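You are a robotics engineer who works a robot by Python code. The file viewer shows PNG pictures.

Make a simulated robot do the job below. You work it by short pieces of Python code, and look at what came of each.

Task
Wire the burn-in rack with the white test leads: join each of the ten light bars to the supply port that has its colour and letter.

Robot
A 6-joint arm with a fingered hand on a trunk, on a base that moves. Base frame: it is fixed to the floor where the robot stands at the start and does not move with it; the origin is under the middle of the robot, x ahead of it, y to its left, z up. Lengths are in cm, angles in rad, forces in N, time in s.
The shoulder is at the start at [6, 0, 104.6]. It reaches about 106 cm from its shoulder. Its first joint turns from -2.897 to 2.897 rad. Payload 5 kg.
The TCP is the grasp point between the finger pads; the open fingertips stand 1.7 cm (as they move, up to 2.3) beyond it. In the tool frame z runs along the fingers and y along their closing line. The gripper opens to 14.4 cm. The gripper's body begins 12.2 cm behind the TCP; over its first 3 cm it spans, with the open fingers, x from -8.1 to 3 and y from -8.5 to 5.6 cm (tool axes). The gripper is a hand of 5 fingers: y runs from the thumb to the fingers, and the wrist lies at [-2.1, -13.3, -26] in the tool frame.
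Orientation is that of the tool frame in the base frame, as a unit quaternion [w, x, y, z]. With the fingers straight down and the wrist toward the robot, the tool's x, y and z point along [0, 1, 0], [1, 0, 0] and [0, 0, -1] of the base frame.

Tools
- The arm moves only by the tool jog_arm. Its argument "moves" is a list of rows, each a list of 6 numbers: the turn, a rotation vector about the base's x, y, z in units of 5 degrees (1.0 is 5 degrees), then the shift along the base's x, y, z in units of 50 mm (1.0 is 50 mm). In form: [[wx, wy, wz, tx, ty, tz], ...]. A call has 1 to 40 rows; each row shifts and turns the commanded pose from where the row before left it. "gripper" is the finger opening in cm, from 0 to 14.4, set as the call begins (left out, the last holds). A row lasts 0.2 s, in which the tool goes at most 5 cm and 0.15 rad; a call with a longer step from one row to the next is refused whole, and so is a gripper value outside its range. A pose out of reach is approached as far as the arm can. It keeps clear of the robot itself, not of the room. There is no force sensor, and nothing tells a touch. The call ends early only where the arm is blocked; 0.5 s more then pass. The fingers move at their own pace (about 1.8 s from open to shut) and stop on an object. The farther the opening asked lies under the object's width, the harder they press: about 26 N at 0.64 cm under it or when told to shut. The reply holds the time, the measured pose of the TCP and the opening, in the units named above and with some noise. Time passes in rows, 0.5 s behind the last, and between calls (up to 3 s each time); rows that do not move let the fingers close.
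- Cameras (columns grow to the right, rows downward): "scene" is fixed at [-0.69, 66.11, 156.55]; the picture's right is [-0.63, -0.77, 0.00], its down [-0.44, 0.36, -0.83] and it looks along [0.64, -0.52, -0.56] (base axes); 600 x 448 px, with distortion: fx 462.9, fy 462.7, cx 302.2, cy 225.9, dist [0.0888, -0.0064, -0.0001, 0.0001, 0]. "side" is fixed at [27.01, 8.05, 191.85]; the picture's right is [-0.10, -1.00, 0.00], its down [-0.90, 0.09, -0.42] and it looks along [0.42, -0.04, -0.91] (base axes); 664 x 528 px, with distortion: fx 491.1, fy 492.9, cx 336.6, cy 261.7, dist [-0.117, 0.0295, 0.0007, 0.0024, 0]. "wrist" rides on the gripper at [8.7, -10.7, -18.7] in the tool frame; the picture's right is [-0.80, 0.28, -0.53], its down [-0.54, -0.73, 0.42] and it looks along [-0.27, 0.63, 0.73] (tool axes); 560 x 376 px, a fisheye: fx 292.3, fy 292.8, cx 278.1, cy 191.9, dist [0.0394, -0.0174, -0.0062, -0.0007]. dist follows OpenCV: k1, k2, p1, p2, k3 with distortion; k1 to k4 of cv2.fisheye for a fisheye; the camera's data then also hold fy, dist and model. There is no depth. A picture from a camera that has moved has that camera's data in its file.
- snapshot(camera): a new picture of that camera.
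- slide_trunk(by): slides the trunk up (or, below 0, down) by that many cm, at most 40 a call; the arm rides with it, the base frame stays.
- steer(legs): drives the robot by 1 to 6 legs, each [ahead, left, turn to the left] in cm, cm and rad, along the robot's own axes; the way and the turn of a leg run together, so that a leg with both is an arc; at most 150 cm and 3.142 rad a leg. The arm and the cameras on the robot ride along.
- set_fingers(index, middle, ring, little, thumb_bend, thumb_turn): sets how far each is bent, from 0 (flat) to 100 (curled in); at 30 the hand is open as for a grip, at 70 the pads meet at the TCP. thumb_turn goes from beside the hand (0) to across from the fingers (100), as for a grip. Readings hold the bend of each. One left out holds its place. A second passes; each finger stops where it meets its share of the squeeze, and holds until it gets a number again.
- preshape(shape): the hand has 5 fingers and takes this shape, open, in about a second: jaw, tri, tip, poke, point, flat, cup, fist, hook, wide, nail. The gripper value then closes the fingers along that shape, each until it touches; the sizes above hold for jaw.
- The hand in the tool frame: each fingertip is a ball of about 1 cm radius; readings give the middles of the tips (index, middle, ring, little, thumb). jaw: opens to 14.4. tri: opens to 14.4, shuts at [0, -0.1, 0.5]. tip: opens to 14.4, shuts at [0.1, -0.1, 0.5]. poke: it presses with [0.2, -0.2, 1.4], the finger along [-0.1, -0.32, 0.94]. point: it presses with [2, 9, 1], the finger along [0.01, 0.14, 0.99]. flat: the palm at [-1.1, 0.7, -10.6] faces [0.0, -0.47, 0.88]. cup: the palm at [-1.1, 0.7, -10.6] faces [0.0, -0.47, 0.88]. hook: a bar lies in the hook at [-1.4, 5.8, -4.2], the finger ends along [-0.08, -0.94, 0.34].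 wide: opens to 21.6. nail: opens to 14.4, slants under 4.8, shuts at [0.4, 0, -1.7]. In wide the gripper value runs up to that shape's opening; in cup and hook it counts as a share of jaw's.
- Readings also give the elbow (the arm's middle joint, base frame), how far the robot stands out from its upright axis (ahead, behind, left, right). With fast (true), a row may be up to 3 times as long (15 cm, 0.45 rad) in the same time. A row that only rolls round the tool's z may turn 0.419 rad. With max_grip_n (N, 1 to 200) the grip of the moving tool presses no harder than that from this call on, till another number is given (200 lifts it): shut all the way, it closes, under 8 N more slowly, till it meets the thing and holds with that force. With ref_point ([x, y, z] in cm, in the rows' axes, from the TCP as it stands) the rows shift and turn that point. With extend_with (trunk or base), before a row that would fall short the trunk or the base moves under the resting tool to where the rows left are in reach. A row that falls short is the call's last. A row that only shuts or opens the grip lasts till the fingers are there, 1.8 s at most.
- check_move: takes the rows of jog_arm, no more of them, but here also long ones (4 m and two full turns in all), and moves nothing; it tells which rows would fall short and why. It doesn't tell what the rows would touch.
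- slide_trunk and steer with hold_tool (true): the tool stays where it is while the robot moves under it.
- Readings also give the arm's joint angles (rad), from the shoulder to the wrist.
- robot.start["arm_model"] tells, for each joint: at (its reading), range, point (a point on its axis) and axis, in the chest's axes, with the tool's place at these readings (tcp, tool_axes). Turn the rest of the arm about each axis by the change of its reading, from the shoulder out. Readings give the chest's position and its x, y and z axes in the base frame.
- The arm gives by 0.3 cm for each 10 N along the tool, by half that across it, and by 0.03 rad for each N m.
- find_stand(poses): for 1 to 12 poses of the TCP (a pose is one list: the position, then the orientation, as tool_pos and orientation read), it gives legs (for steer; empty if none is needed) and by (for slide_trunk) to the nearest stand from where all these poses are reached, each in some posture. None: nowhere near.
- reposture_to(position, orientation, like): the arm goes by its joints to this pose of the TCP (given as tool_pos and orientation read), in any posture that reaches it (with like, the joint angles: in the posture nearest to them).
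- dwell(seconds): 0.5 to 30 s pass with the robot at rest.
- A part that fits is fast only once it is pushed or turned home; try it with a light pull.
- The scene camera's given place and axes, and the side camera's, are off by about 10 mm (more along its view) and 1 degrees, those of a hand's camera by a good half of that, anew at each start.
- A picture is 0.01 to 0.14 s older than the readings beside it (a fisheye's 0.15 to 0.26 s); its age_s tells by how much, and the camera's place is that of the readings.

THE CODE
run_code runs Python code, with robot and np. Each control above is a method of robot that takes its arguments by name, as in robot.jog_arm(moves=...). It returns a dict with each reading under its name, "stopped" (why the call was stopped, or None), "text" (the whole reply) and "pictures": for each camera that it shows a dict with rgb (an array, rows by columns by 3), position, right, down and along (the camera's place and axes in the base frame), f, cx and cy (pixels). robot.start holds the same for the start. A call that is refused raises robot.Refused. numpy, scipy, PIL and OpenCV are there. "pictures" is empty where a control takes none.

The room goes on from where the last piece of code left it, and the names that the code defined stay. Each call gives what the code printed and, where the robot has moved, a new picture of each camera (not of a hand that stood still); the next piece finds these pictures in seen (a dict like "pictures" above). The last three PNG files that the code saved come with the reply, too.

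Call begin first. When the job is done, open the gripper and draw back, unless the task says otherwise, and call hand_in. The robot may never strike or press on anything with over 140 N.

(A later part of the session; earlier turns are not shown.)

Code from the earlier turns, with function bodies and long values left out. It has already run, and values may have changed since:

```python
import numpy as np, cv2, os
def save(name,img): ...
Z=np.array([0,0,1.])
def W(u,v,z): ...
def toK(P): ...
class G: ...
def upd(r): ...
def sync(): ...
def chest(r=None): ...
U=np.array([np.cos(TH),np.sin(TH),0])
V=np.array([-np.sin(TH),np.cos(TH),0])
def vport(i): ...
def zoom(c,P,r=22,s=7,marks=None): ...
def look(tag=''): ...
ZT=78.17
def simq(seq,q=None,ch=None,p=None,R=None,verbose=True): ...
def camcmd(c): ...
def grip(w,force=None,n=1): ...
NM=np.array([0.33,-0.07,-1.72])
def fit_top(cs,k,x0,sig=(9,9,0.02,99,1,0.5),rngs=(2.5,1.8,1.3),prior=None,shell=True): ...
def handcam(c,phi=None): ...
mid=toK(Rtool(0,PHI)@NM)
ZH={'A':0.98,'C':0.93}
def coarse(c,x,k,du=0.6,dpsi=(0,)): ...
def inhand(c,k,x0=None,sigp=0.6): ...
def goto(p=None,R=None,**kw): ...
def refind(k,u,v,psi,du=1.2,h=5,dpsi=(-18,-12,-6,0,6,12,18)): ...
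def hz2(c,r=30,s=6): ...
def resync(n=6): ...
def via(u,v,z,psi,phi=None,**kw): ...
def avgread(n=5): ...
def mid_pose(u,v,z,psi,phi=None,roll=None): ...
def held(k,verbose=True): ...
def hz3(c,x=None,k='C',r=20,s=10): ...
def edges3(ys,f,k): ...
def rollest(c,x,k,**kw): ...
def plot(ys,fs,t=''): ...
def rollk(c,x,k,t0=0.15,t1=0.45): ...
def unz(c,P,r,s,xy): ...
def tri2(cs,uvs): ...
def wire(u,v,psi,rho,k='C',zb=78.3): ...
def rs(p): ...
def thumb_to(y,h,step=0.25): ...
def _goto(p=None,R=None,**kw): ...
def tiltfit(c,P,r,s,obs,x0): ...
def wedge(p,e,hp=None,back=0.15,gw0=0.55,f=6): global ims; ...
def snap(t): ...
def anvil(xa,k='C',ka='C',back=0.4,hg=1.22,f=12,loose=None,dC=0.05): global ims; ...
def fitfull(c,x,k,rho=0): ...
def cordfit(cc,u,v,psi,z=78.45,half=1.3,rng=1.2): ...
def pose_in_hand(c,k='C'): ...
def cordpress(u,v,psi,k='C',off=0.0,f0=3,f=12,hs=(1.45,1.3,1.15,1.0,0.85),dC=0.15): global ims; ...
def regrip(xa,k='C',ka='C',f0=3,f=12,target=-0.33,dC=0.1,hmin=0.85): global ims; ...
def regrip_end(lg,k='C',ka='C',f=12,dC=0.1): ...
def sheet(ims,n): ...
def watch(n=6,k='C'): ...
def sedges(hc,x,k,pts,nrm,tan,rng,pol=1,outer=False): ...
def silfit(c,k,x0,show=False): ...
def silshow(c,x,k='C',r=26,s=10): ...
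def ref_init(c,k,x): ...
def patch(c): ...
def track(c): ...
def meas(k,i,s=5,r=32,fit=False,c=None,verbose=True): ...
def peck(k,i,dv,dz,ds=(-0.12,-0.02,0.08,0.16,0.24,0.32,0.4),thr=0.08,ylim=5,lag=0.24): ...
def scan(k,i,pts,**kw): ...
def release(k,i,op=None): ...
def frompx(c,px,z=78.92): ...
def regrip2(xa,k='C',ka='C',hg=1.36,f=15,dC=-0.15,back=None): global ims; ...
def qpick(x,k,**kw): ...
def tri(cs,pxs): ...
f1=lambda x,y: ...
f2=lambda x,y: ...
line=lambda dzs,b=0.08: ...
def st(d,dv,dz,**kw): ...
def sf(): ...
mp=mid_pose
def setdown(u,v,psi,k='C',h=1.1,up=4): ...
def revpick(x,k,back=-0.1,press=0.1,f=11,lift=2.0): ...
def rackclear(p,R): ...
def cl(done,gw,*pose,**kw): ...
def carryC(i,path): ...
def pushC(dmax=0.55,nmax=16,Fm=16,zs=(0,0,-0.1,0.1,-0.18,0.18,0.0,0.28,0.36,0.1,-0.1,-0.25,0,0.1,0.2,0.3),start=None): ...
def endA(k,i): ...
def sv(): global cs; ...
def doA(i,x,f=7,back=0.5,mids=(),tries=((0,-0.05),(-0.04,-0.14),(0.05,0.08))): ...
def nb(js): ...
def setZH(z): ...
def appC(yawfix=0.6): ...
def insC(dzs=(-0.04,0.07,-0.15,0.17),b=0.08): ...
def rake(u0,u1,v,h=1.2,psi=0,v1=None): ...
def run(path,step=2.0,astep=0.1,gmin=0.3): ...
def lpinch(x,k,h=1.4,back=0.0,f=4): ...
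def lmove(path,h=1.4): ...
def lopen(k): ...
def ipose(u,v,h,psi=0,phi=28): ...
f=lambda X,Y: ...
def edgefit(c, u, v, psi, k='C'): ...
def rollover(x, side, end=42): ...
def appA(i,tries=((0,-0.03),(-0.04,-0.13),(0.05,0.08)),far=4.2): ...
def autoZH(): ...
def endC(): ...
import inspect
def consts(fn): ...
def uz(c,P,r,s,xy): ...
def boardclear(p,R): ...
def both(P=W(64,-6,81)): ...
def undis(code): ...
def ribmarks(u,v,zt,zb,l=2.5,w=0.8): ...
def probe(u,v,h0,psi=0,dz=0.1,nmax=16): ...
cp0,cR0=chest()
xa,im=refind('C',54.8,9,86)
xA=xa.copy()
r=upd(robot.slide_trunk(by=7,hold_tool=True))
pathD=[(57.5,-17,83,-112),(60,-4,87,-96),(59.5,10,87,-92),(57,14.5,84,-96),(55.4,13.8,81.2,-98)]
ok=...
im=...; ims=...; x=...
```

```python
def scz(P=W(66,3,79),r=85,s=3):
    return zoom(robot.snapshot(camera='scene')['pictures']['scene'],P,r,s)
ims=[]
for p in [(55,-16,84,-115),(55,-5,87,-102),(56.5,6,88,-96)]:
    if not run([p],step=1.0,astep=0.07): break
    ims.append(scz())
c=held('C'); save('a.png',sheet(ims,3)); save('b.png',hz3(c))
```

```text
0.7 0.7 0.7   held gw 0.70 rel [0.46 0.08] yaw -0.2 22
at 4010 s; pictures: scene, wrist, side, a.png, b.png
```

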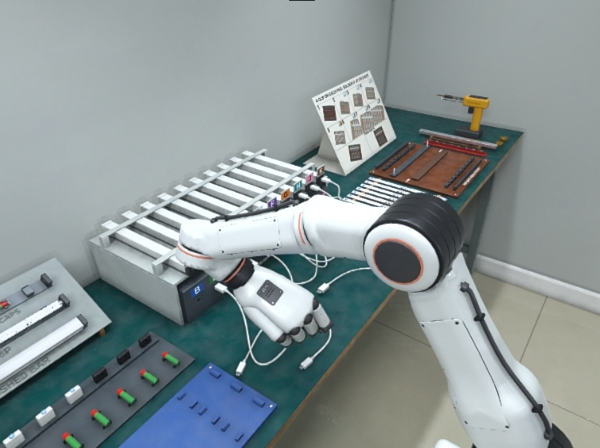

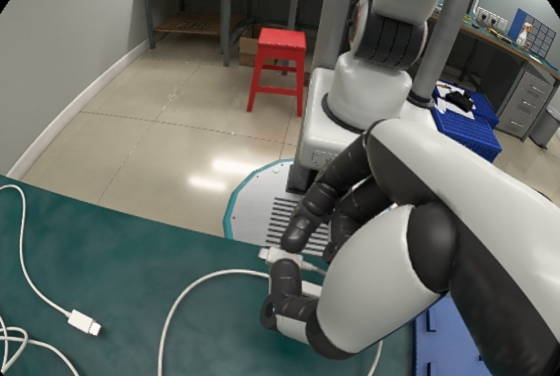

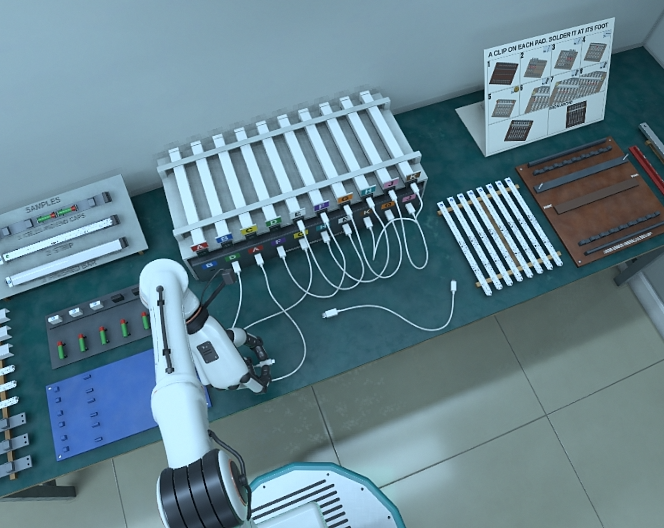

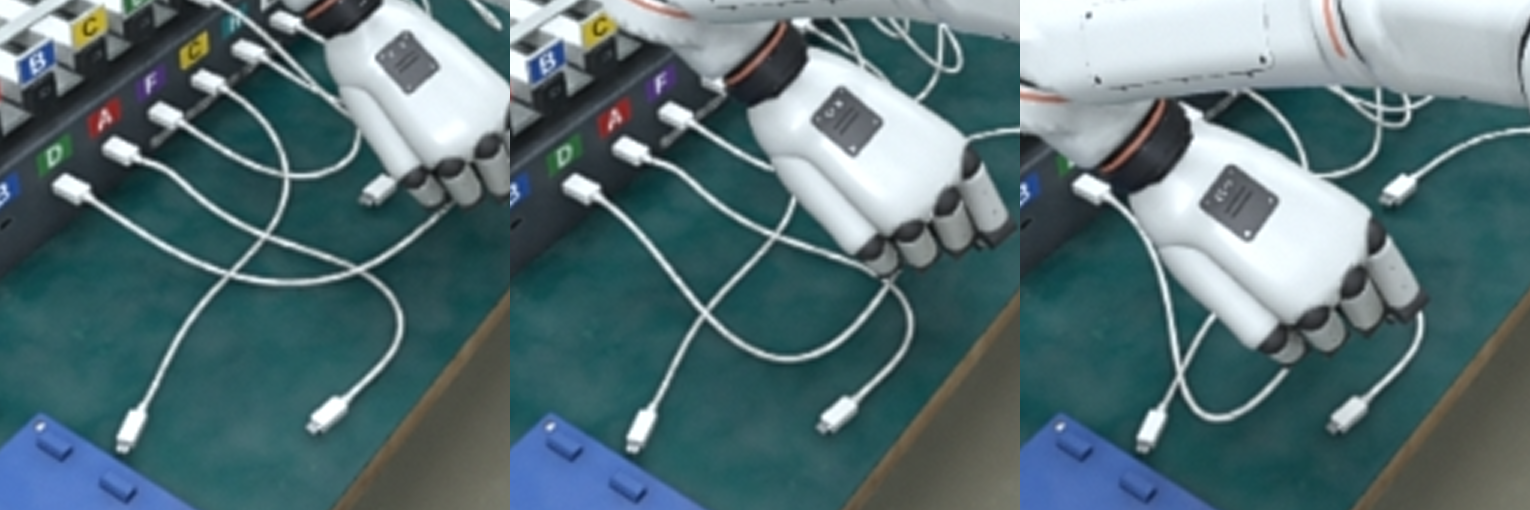

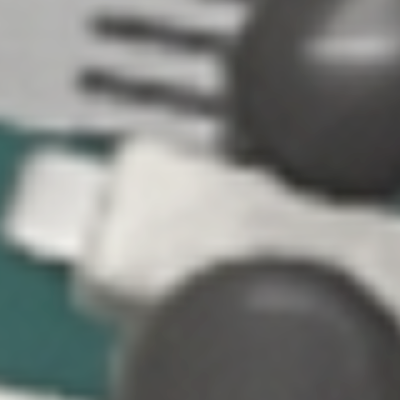

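```python
run([(56,13,84.5,-97)],step=1.0,astep=0.07); s1=scz()
xa=np.array([xA[0],xA[1],xA[2],xA[3]-180,0,0]); y=regrip2(xa,hg=1.28)
save('a.png',sheet([cv2.resize(a,(400,400)) for a in [s1]+ims],4))
```

```text
0.71   held gw 0.70 rel [0.41 0.11] yaw 2.5 21
anvil refit [ 0.11 -0.06 -0.   -0.53  0.02  0.45] 48 0.22 e [ 0.08 -0.05 -0.05]
 pressed gw 0.94 h 1.66 rel [ 0.44 -0.08 -0.54] yaw 1.4 27
 dropped at 1.7 1.68 1.34
 shut gw 0.92 h 1.36 rel [-0.04 -0.5  -0.54] yaw 11.8 15
 lift gw 0.91 h 2.96 rel [ 0.02 -0.13  0.18] yaw 12.4 11
anvil after [-0.08  0.16 -0.   -0.13  0.1   0.33] 48 0.2
 firm gw 0.76 h 2.95 rel [ 0.07 -0.29  0.18] yaw 12.4 12
full [ 0.07 -0.33  0.18 11.39 -0.39 -2.17] [6 0 2] [-2.17  1.11  0.27  2.21]
dC -0.18 sil [ 0.07 -0.29  0.18 12.38 -0.    0.06]
at 4029 s; pictures: scene, wrist, side, a.png
```

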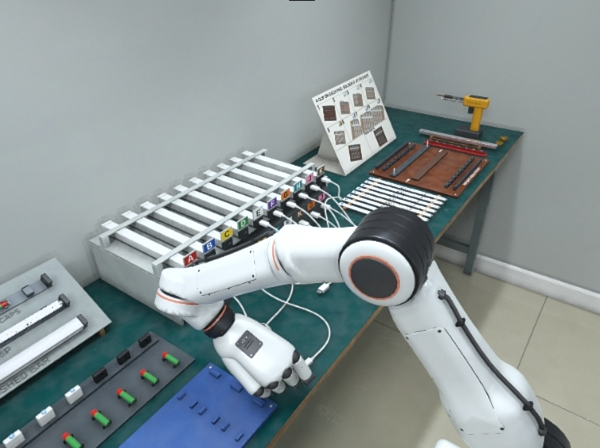

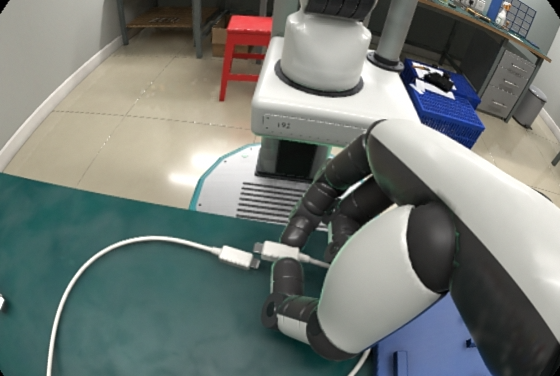

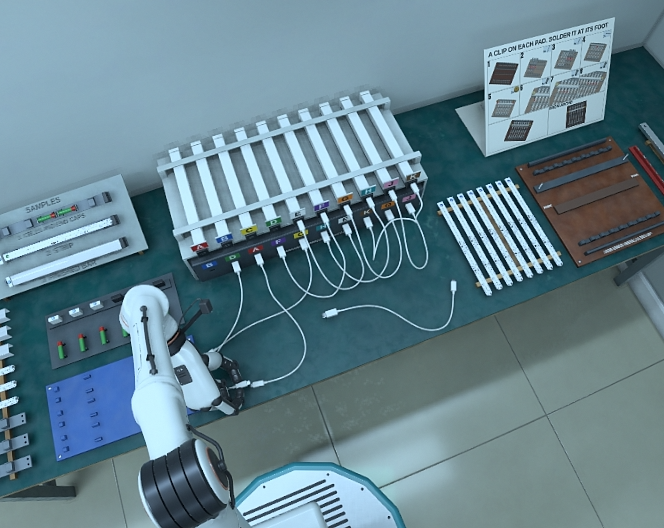

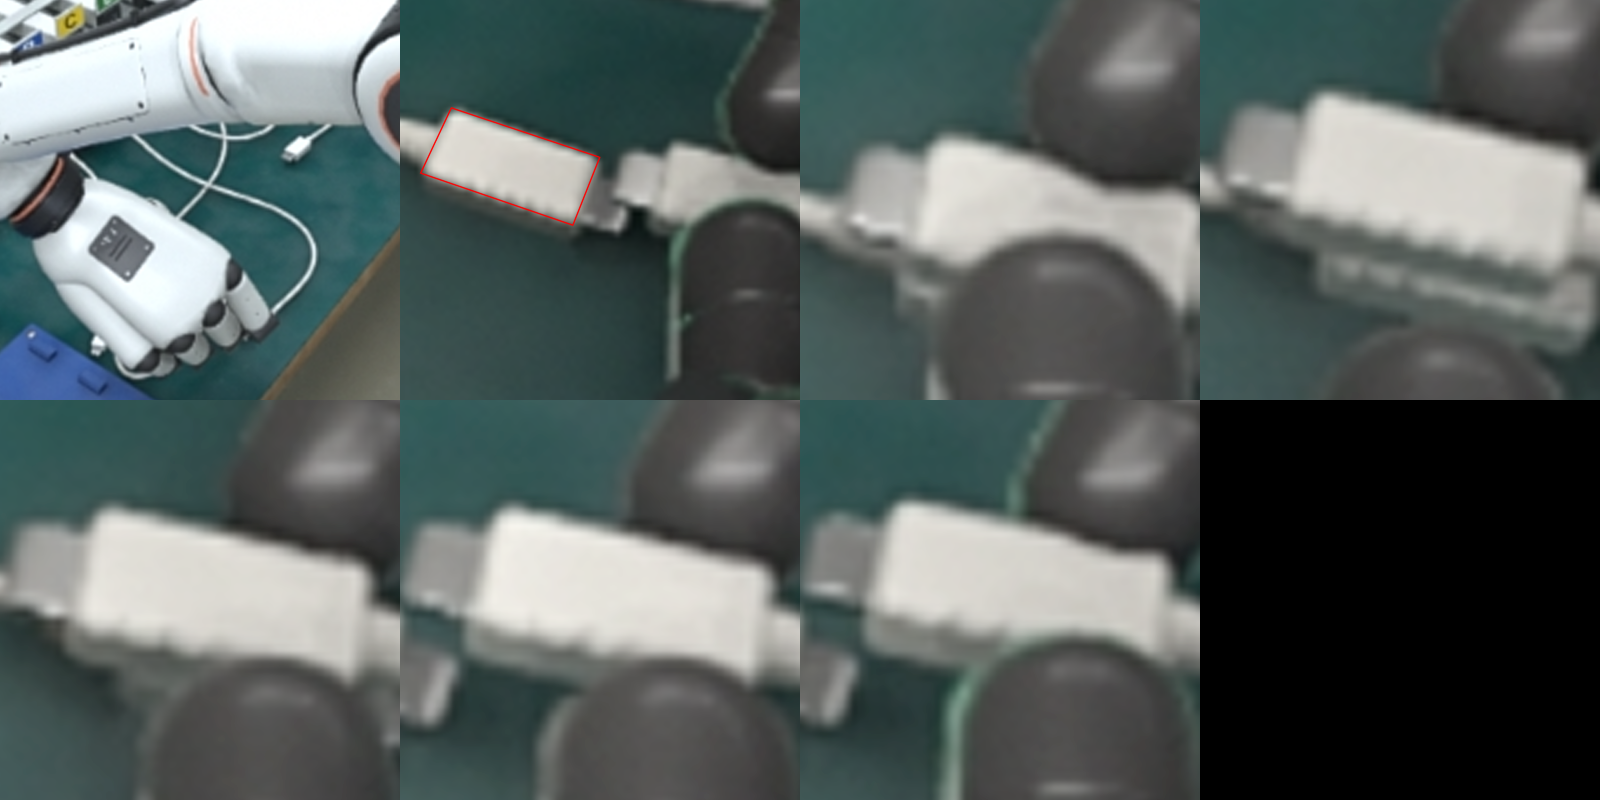

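```python
c=look(); best=None
for dx in (0.5,0.7,0.9):
    x0=np.r_[mid[0]+dx,mid[1]-0.05,ZH['C'],2,0,0]; xi,n,mad,_,_=inhand(c,'C',x0); print((xi-np.r_[mid,0,0,0]).round(2),n,mad)
    if best is None or n>best[1]: best=(xi,n)
G.xi=best[0]; y=silfit(c,'C',G.xi); print((y[0]-np.r_[mid,0,0,0]).round(2),y[1:],G.last['fingertips'][0],G.last['fingertips'][4]); print(rollk(handcam(c),G.xi,'C'))
save('a.png',sheet([silshow(c,y[0]),cv2.resize(hz3(c,G.xi,r=26),(520,520))],2))
```

```text
[-9.87 -0.68  0.18  6.88  0.01  0.07] 0 9
[0.88 0.04 0.18 2.76 0.   0.24] 26 0.32
[ 0.88 -0.09  0.18  6.85 -0.04  0.18] 25 0.24
[0.89 0.05 0.18 3.26 0.   0.  ] ((16, 4, 9), np.float64(0.16), np.float64(0.02)) [0.46, 1.29, -1.52] [0.37, -1.38, -1.88]
(np.float64(7.808713833263802), np.float64(1.1441374835793063), np.float64(0.4069342871118473), np.float64(1.1877024211345684))
at 4029 s; pictures: a.png
```

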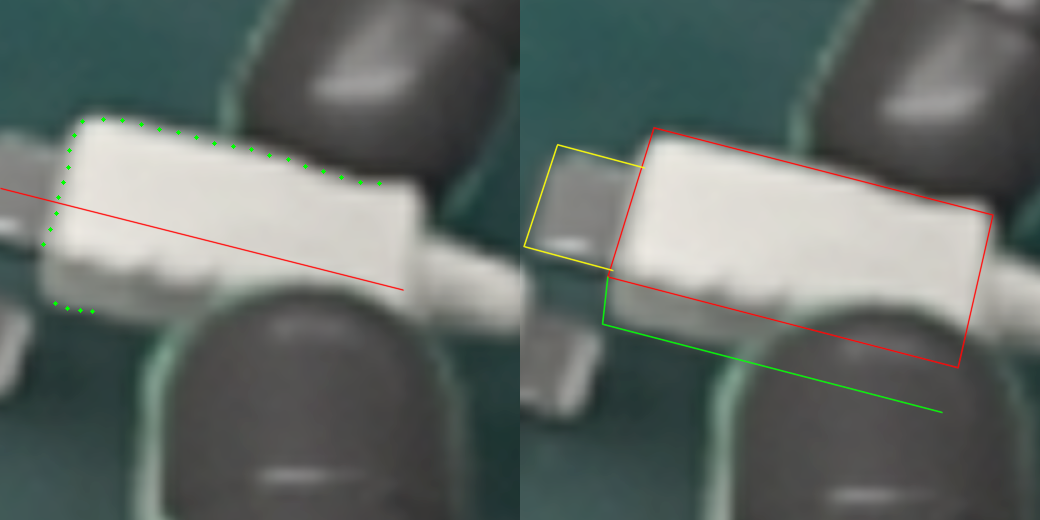

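```python
def fitin(c,k='C',dxs=(0.1,0.35,0.6,0.85,1.1),dy=0.0):
    best=None
    for dx in dxs:
        xi,n,mad,_,_=inhand(c,k,np.r_[mid[0]+dx,mid[1]+dy,ZH[k],1,0,0])
        if abs(xi[0]-mid[0])<1.6 and abs(xi[3])<14 and (best is None or n-20*mad>best[1]-20*best[2]): best=(xi,n,mad)
    return best
def reseat(xa,hg=1.28,back=0.35,bias=-0.15,z0=None,hlift=1.8,refit=True,f=15,open_=1.7):
    # plug in hand is set on the rest, fingers open, move along, shut again
    global ims
    ims=[]; es=[]; k='C'; z0=ZT if z0 is None else z0
    def E(): es.append(toK(G.p+G.R@NM-G.cp-G.cR@NM)); return np.mean(es[-4:],0)
    def lg(tag,dy=0):
        c=look(); b=fitin(c,dy=dy); hh=toK(G.p+G.R@NM)[2]-z0
        if b is not None and b[1]>12: G.xi=b[0]
        print(' %s gw %.2f h %.2f'%(tag,c['gw'],hh),'rel',(G.xi[:3]-mid).round(2),'yaw %.1f'%G.xi[3],b and b[1]); ims.append(hz3(c,G.xi,r=25,s=8)); return c,hh
    an=np.radians(xa[3]); a=np.array([np.cos(an),np.sin(an)]); b=np.array([-a[1],a[0]]); a3=a[0]*U+a[1]*V
    rel=G.xi[:2]-mid[:2]; ps=xa[3]-0.5*np.clip(G.xi[3],-6,6); m=xa[:2]+(bias-rel[0])*a+0.03*b
    via(*(m-1.5*a),z0+2.9,ps,step=0.8); E(); via(*m,z0+2.5,ps,step=0.5); e=E(); m=m-e[:2]
    via(*m,z0+1.9-e[2],ps,step=0.25); grip(0,3,2); goto(*mid_pose(*m,z0+hg-e[2],ps),step=0.12,tol=1.2,check=False); lg('pressed')
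    grip(1.35,12,2); grip(open_,12,2); ZH[k]=mid[2]+0.15; c,hh=lg('open')
    d=np.clip(G.xi[0]-mid[0]-back,-0.6,0.8)
    if abs(d)>0.1: goto(G.cp+d*a3,step=0.15,tol=1.2,check=False); c,hh=lg('moved')
    grip(0,4,5); c,h2=lg('shut')
    if c['gw']>1.05: save('a.png',sheet(ims,4)); raise RuntimeError('did not close')
    grip(0,4,2); goto(G.cp+0.5*Z,step=0.12,tol=1.2); goto(G.cp+1.0*Z,step=0.5); goto(G.cp-4.0*a3+0.3*Z,step=0.8); robot.dwell(seconds=0.5); c,_=lg('lift')
    if refit:
        cc=camcmd(c); z=coarse(cc,xa,'C',0.6,(-8,-4,0,4,8)); z,n,mad=fit_top([cc],'C',z,sig=(9,9,0.02,99,0.5,0.5),shell=False); print('anvil after',(z-xa).round(2),n,mad)
        if n>25 and mad<0.6: G.xa=z
        else: save('a.png',sheet(ims,4)); raise RuntimeError('anvil not seen after')
    grip(0,f,3); robot.dwell(seconds=0.5); c,_=lg('firm'); y=silfit(c,k,G.xi); print('sil',(y[0]-np.r_[mid,0,0,0]).round(2),y[1:],'roll',np.round(rollk(handcam(c),G.xi,k),2),G.last['fingertips'][0],G.last['fingertips'][4])
    save('a.png',sheet(ims,4))
print(G.xa); reseat(G.xa.copy())
```

```text
[ 54.795   9.356  78.613 -98.712   0.119   0.773]
 pressed gw 0.98 h 1.66 rel [ 0.86 -0.17  0.18] yaw 5.3 26
 open gw 1.65 h 1.18 rel [1.13 0.17 0.16] yaw 5.5 43
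 moved gw 1.72 h 1.29 rel [ 0.76 -0.32  0.15] yaw 1.5 45
 shut gw 0.97 h 1.28 rel [0.72 0.04 0.15] yaw 4.1 33
 lift gw 0.98 h 3.14 rel [0.76 0.02 0.15] yaw 1.9 32
anvil after [-0.09 -0.08 -0.    1.56 -0.    0.27] 47 0.12
 firm gw 0.81 h 3.13 rel [ 0.7  -0.07  0.15] yaw 6.5 33
sil [0.71 0.01 0.15 3.88 0.   0.  ] ((16, 4, 9), np.float64(0.13), np.float64(0.02)) roll [4.04 1.2  0.37 1.4 ] [0.48, 1.23, -1.63] [0.26, -1.52, -1.93]
at 4046 s; pictures: scene, wrist, side, a.png
```

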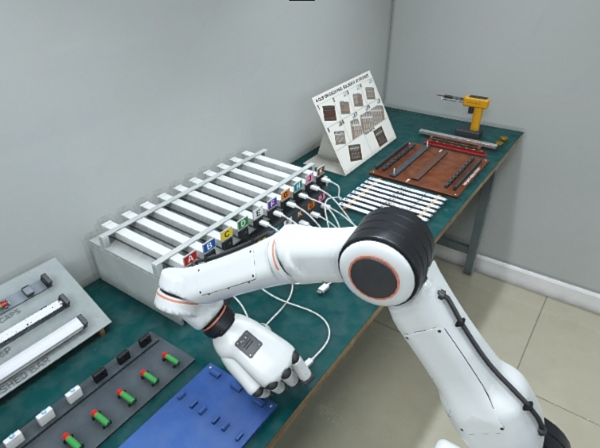

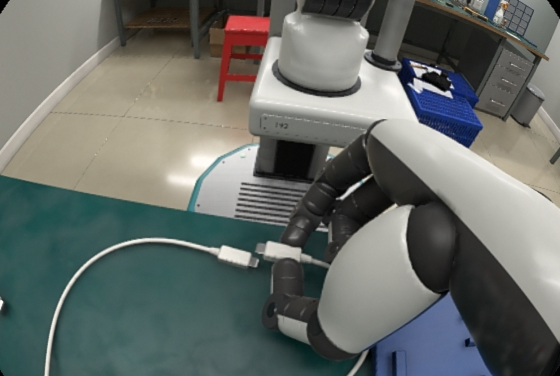

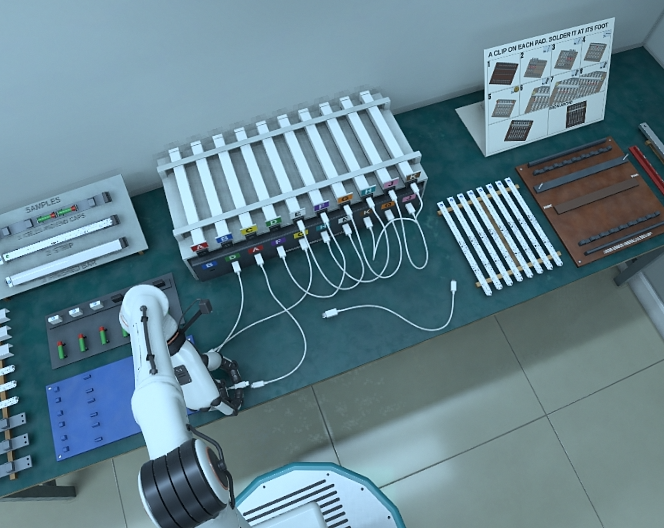

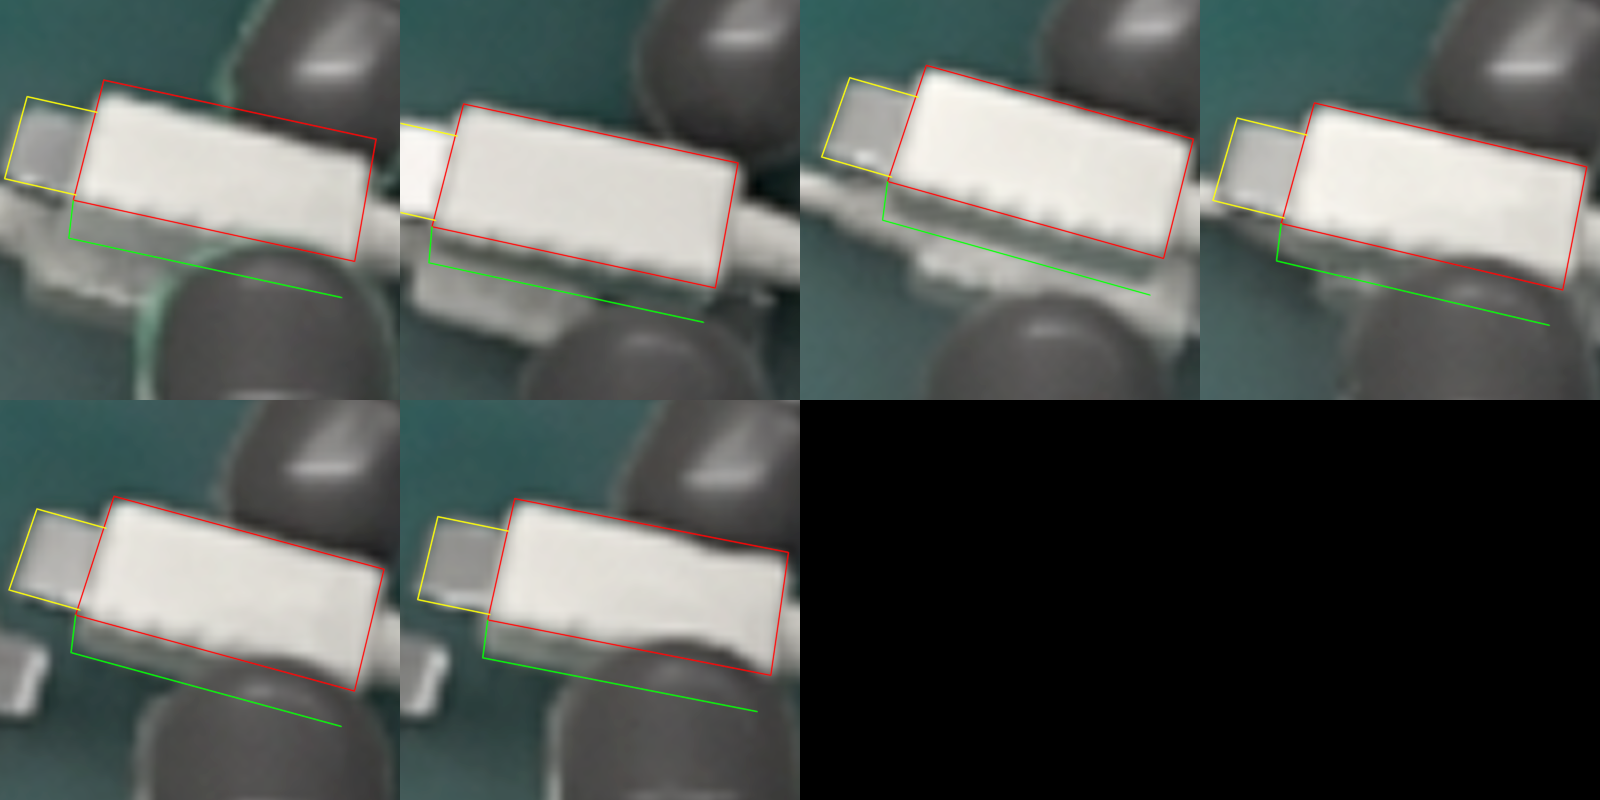

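```python
src=inspect.getsource(reseat).replace("""    d=np.clip(G.xi[0]-mid[0]-back,-0.6,0.8)
    if abs(d)>0.1: goto(G.cp+d*a3,step=0.15,tol=1.2,check=False); c,hh=lg('moved')
""","""    tot=0
    for gain in (1.2,1.5):
        d=np.clip(gain*(G.xi[0]-mid[0]-back),-0.6,min(0.9,1.4-tot)); tot+=d
        if abs(d)>0.14: goto(G.cp+d*a3,step=0.15,tol=1.2,check=False); c,hh=lg('moved')
""")
exec(src); reseat_src=src
reseat(G.xa.copy(),bias=-0.45,open_=1.8)
```

```text
pressed gw 0.95 h 1.68 rel [0.75 0.06 0.15] yaw -0.8 32
 open gw 1.90 h 1.40 rel [ 0.92 -0.28  0.15] yaw 3.3 41
 moved gw 1.81 h 1.33 rel [ 0.34 -0.24  0.14] yaw 3.3 41
 shut gw 0.82 h 1.33 rel [0.24 0.02 0.15] yaw 6.2 32
 lift gw 0.82 h 3.11 rel [0.24 0.03 0.15] yaw 7.0 32
anvil after [ 0.07  0.24 -0.    2.4   0.04  0.26] 48 0.2
 firm gw 0.72 h 3.10 rel [ 0.26 -0.01  0.15] yaw 6.0 30
sil [0.26 0.05 0.15 4.52 0.   0.  ] ((16, 2, 9), np.float64(0.2), np.float64(-0.01)) roll [-14.75   1.12   0.13   3.95] [0.47, 1.25, -1.56] [0.3, -1.47, -1.78]
at 4062 s; pictures: scene, wrist, side, a.png
```

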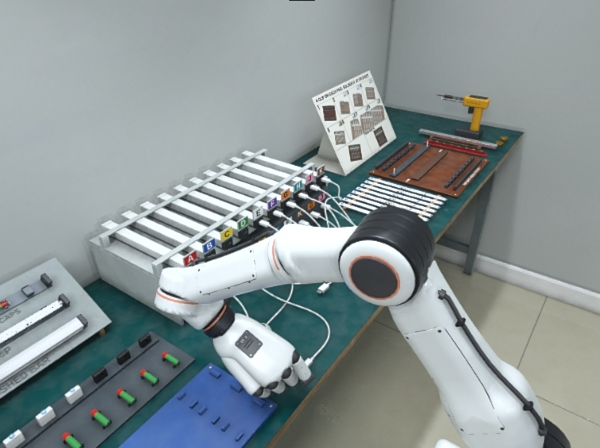

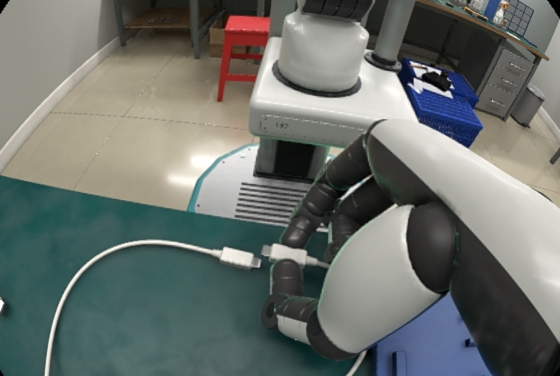

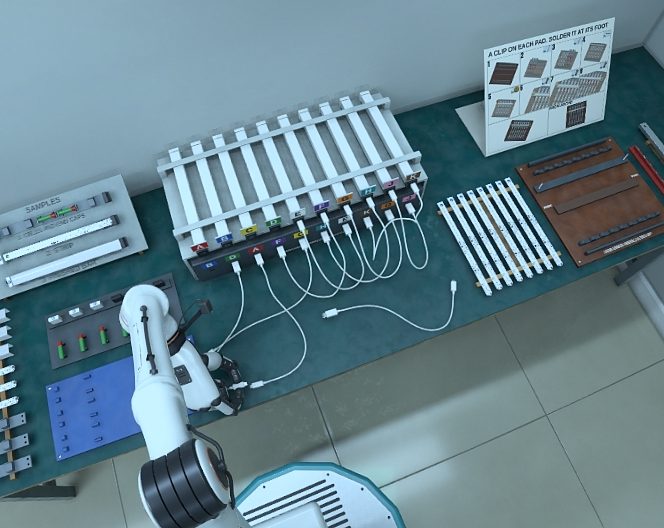

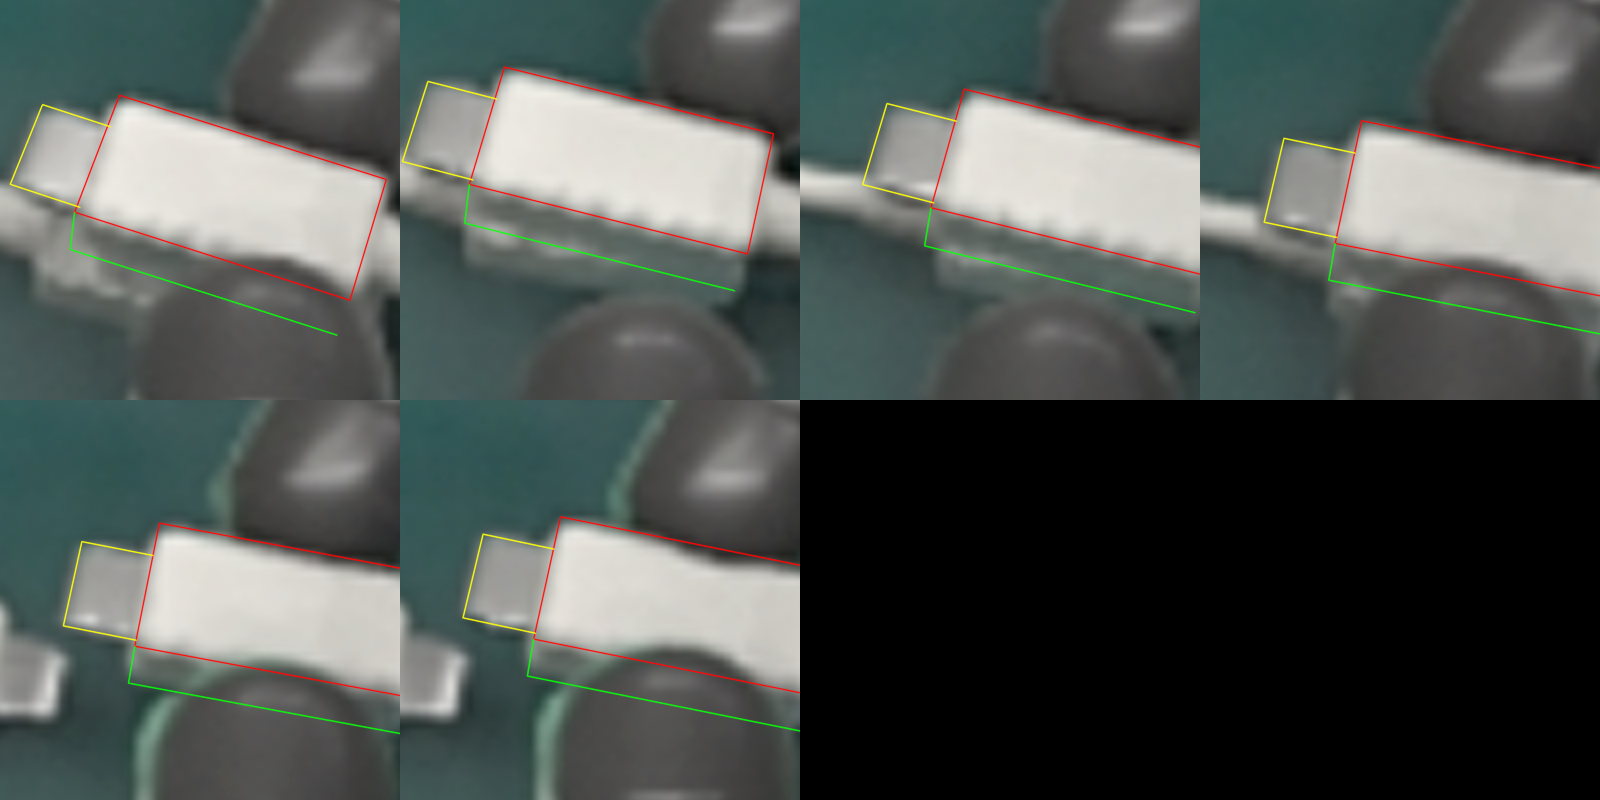

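```python
v3=vport(3); path=[(57,9,87,-95),(58,-4,88,-75),(63,-11,90,-40),(68,-8,95,-10),(77.3,v3,95.5,-3),(77.5,v3,92.3,-3)]
ok=simq([mp(*p) for p in path],verbose=False); print(ok)
if ok:
    ims=carryC(3,path); save('a.png',sheet(ims,4))
```

```text
True
  held gw 0.72 rel [ 0.27 -0.03] yaw 5.7 28
  held gw 0.72 rel [ 0.26 -0.04] yaw 5.8 29
  held gw 0.72 rel [ 0.25 -0.06] yaw 5.8 27
  held gw 0.72 rel [ 0.24 -0.06] yaw 6.1 27
  held gw 0.65 rel [ 0.22 -0.04] yaw 7.9 27
  held gw 0.64 rel [ 0.23 -0.05] yaw 7.0 24
at 4077 s; pictures: scene, wrist, side, a.png
```

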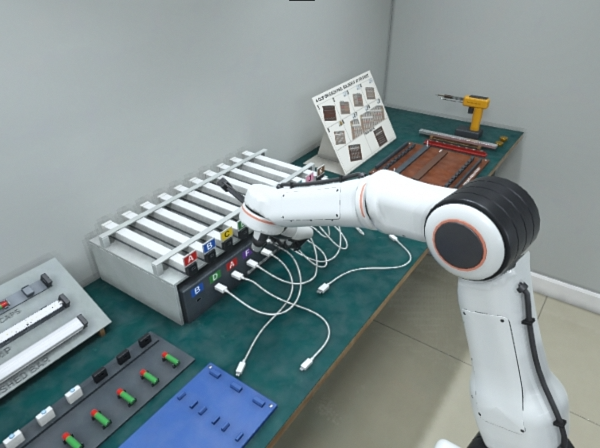

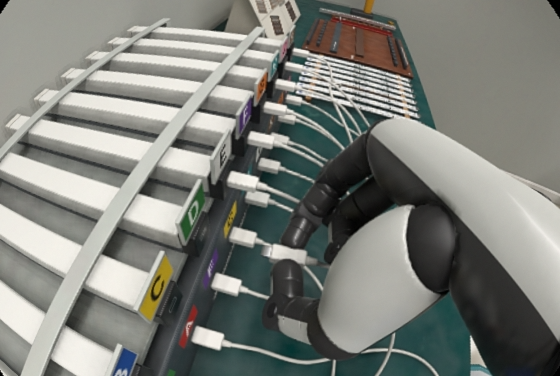

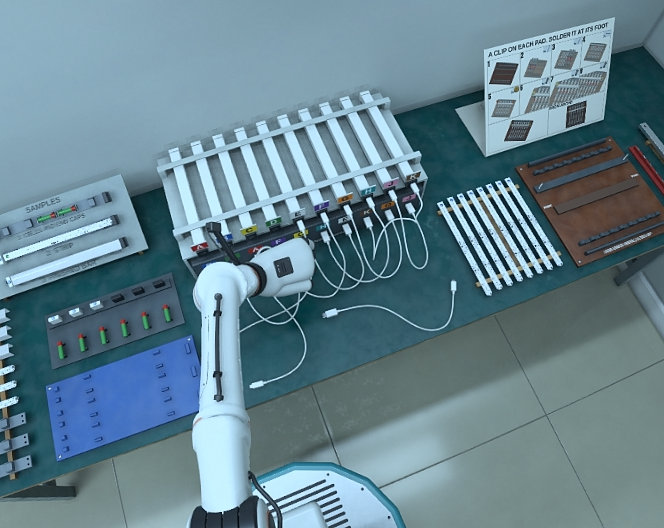

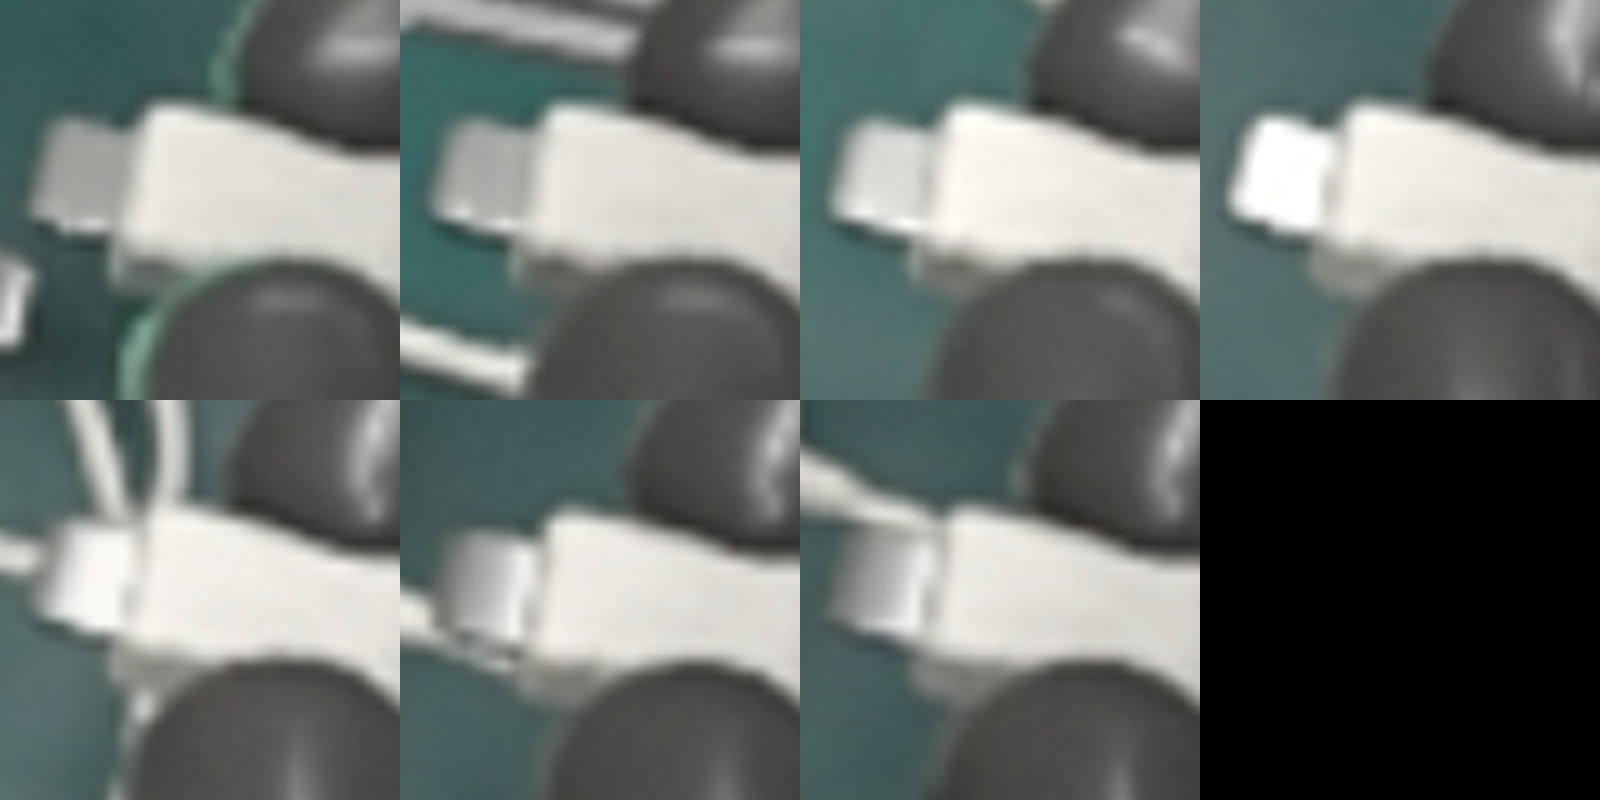

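```python
autoZH(); appC(0.75)
```

```text
fingers rel 0.04 sil 0.07 yaw 4.7 ZH 0.15 -> 0.19
inhand [ 0.25 -0.02  0.19  7.13  0.01  0.02] 26 0.64 gw 0.64
vo 190 off [-0.35  0.14 -0.17] [-0.21  0.16  0.4 ]
 cmd [-0.5 -0.   0. ] give [ 0.04 -0.03 -0.06] 190 | gw 0.65 [ 0.16 -0.04  6.37] 0.09 | tip [-0.89  0.08 -0.24]
((16, 4, 9), np.float64(0.25), np.float64(-0.08)) [0.18 0.07 0.19 5.32 0.   0.  ] [0.47, 1.25, -1.56] [0.32, -1.47, -1.86]
 cmd [-0.91  0.1  -0.21] give [ 0.04 -0.03 -0.06] 190 | gw 0.65 [0.28 0.07 5.28] 0.04 | tip [-0.77  0.15 -0.24]
at 4085 s; pictures: scene, wrist, side, b.png
```

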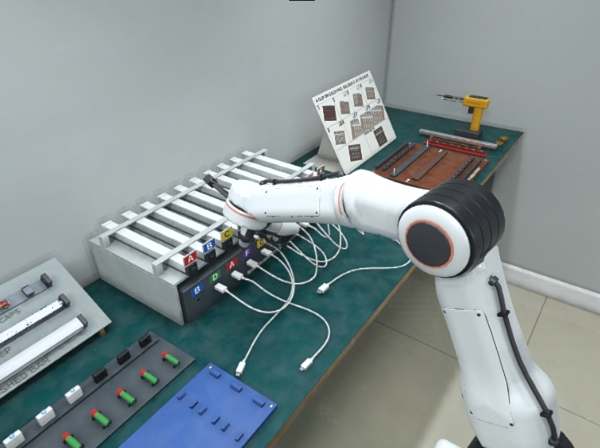

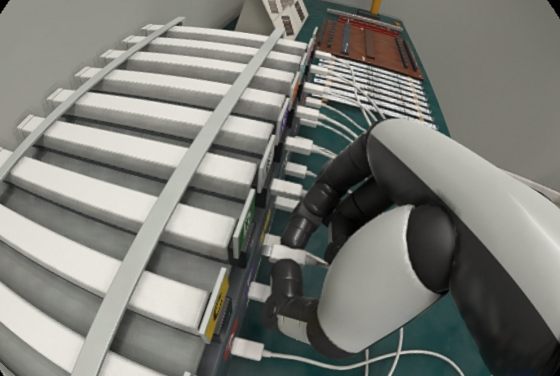

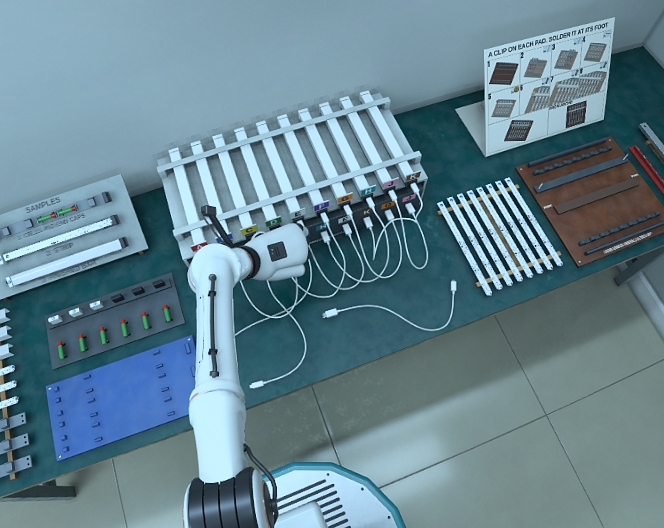

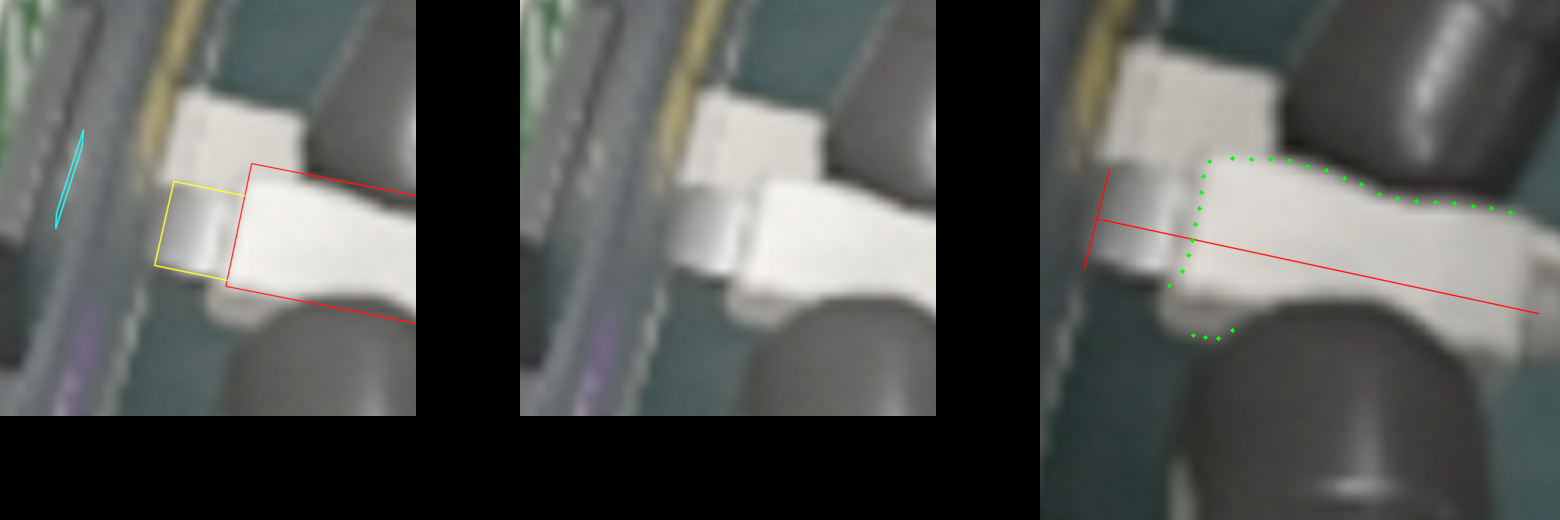

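```python
d=insC(); print(d)
```

```text
peck 0.06 -0.04 hand [0.27 0.07 5.25] -0.12:(-0.20 0.04 -0.05 y0.0 g-0.07) -0.02:(-0.08 0.03 -0.02 y-0.1 g-0.05) 0.08:(-0.03 0.05 -0.04 y2.0 g-0.07) 0.16:(0.03 0.05 -0.05 y2.1 g-0.09) 0.24:(0.08 0.06 -0.06 y2.3 g-0.09) 0.32:(0.15 0.07 -0.07 y2.4 g-0.11)
True
(0.40 -0.00 0.00) depth 0.18 tip(0.11 -0.04) yaw h9.1 w4.6 pos(0.19 0.04) F [-2.  7. -0.] 0.65
(0.48 -0.00 0.00) depth 0.20 tip(0.11 -0.06) yaw h9.2 w3.0 pos(0.19 0.04) F [2. 6. 1.] 0.65
(0.56 -0.00 0.00) depth 0.20 tip(0.11 -0.06) yaw h9.1 w2.5 pos(0.19 0.04) F [7. 5. 3.] 0.68
(0.64 -0.04 0.00) depth 0.30 tip(0.09 -0.07) yaw h9.0 w1.8 pos(0.18 0.04) F [5. 1. 3.] 0.68
(0.72 -0.06 0.00) depth 0.35 tip(0.01 -0.13) yaw h8.9 w1.7 pos(0.18 0.04) F [7. 6. 5.] 0.68
(0.80 -0.11 0.00) depth 0.41 tip(0.00 -0.10) yaw h9.1 w2.0 pos(0.17 0.04) F [8. 3. 5.] 0.67
(0.88 -0.12 0.00) depth 0.45 tip(-0.01 -0.05) yaw h8.9 w1.8 pos(0.15 0.04) F [8. 2. 3.] 0.68
(0.96 -0.12 0.00) depth 0.49 tip(-0.08 -0.09) yaw h9.6 w2.4 pos(0.11 0.03) F [9. 9. 4.] 0.68
(1.04 -0.12 0.00) depth 0.62 tip(0.04 -0.01) yaw h10.4 w3.3 pos(0.11 0.03) F [4. 2. 0.] 0.73
(1.12 -0.12 0.00) depth 0.68 tip(-0.00 -0.17) yaw h10.7 w3.6 pos(0.10 0.02) F [7. 5. 7.] 0.76
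pp [ 1.12 -0.12  0.   -3.4 ]
0.6751680991962559
at 4097 s; pictures: scene, wrist, side, a.png
```

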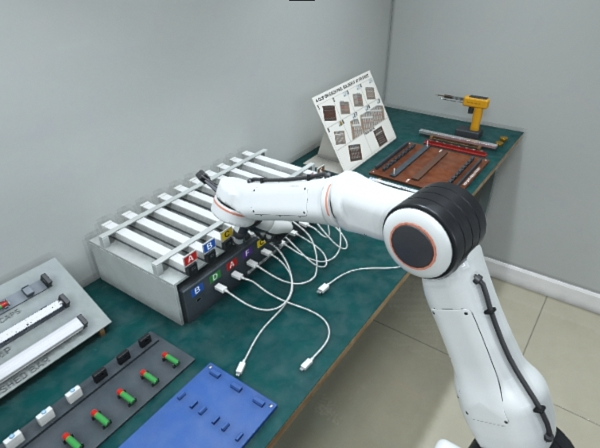

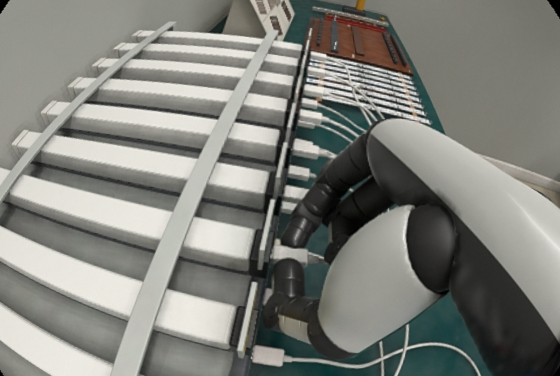

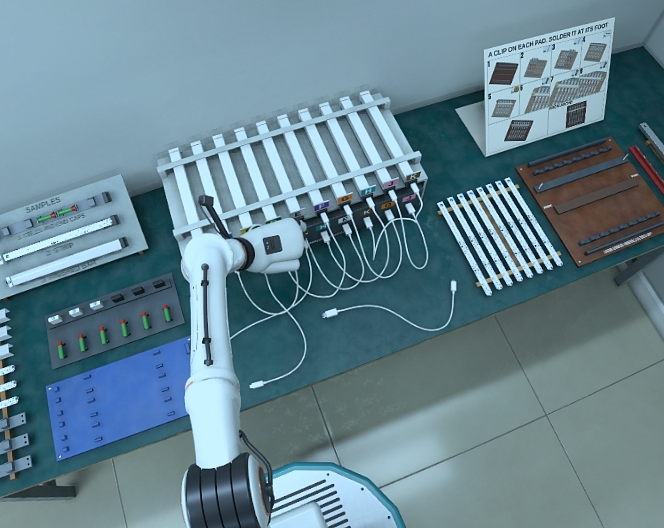

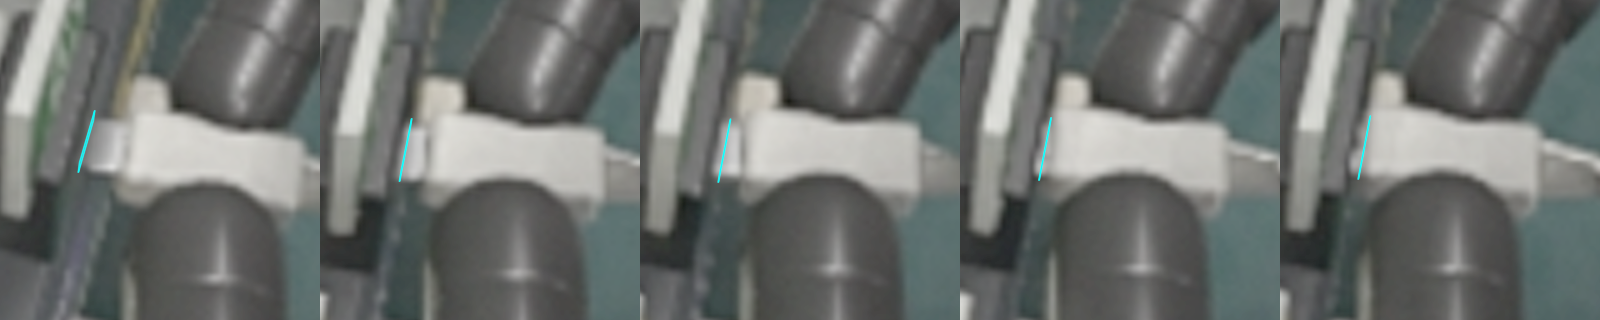

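```python
ims=endC(); save('a.png',sheet(ims,5))
```

```text
(1.03 -0.16 -0.07) depth 0.62 tip(0.04 -0.06) yaw h10.4 w3.4 pos(0.08 0.01) F [ 2. -2. -1.] 0.74
released C 3 [-0.08 -0.07 -0.01  5.35 -1.24  0.62] 34 0.44 loc 10
 gw 0.0 mid [-3.71 -0.37  0.34] off [-0.26  0.08 -0.11] F [0. 0. 0.] plug [-0.08 -0.03  1.46 -1.29] 43
home [(12, -0.08, 1), (17, -0.09, 2), (26, -0.08, 2), (11, 0.01, 3), (26, -0.08, -1), (27, -0.06, -2), (28, -0.1, 1), (28, -0.09, 1), (26, -0.1, 1)]
 gw 1.13 mid [-4.52 -0.19  2.82] off [-0.14  0.08 -0.19] F [0. 0. 0.] plug [-0.09  0.02  2.88 -0.22] 43
HOMED C 3 [-0.09  0.02  2.88 -0.22]
at 4117 s; pictures: scene, wrist, side, a.png
```

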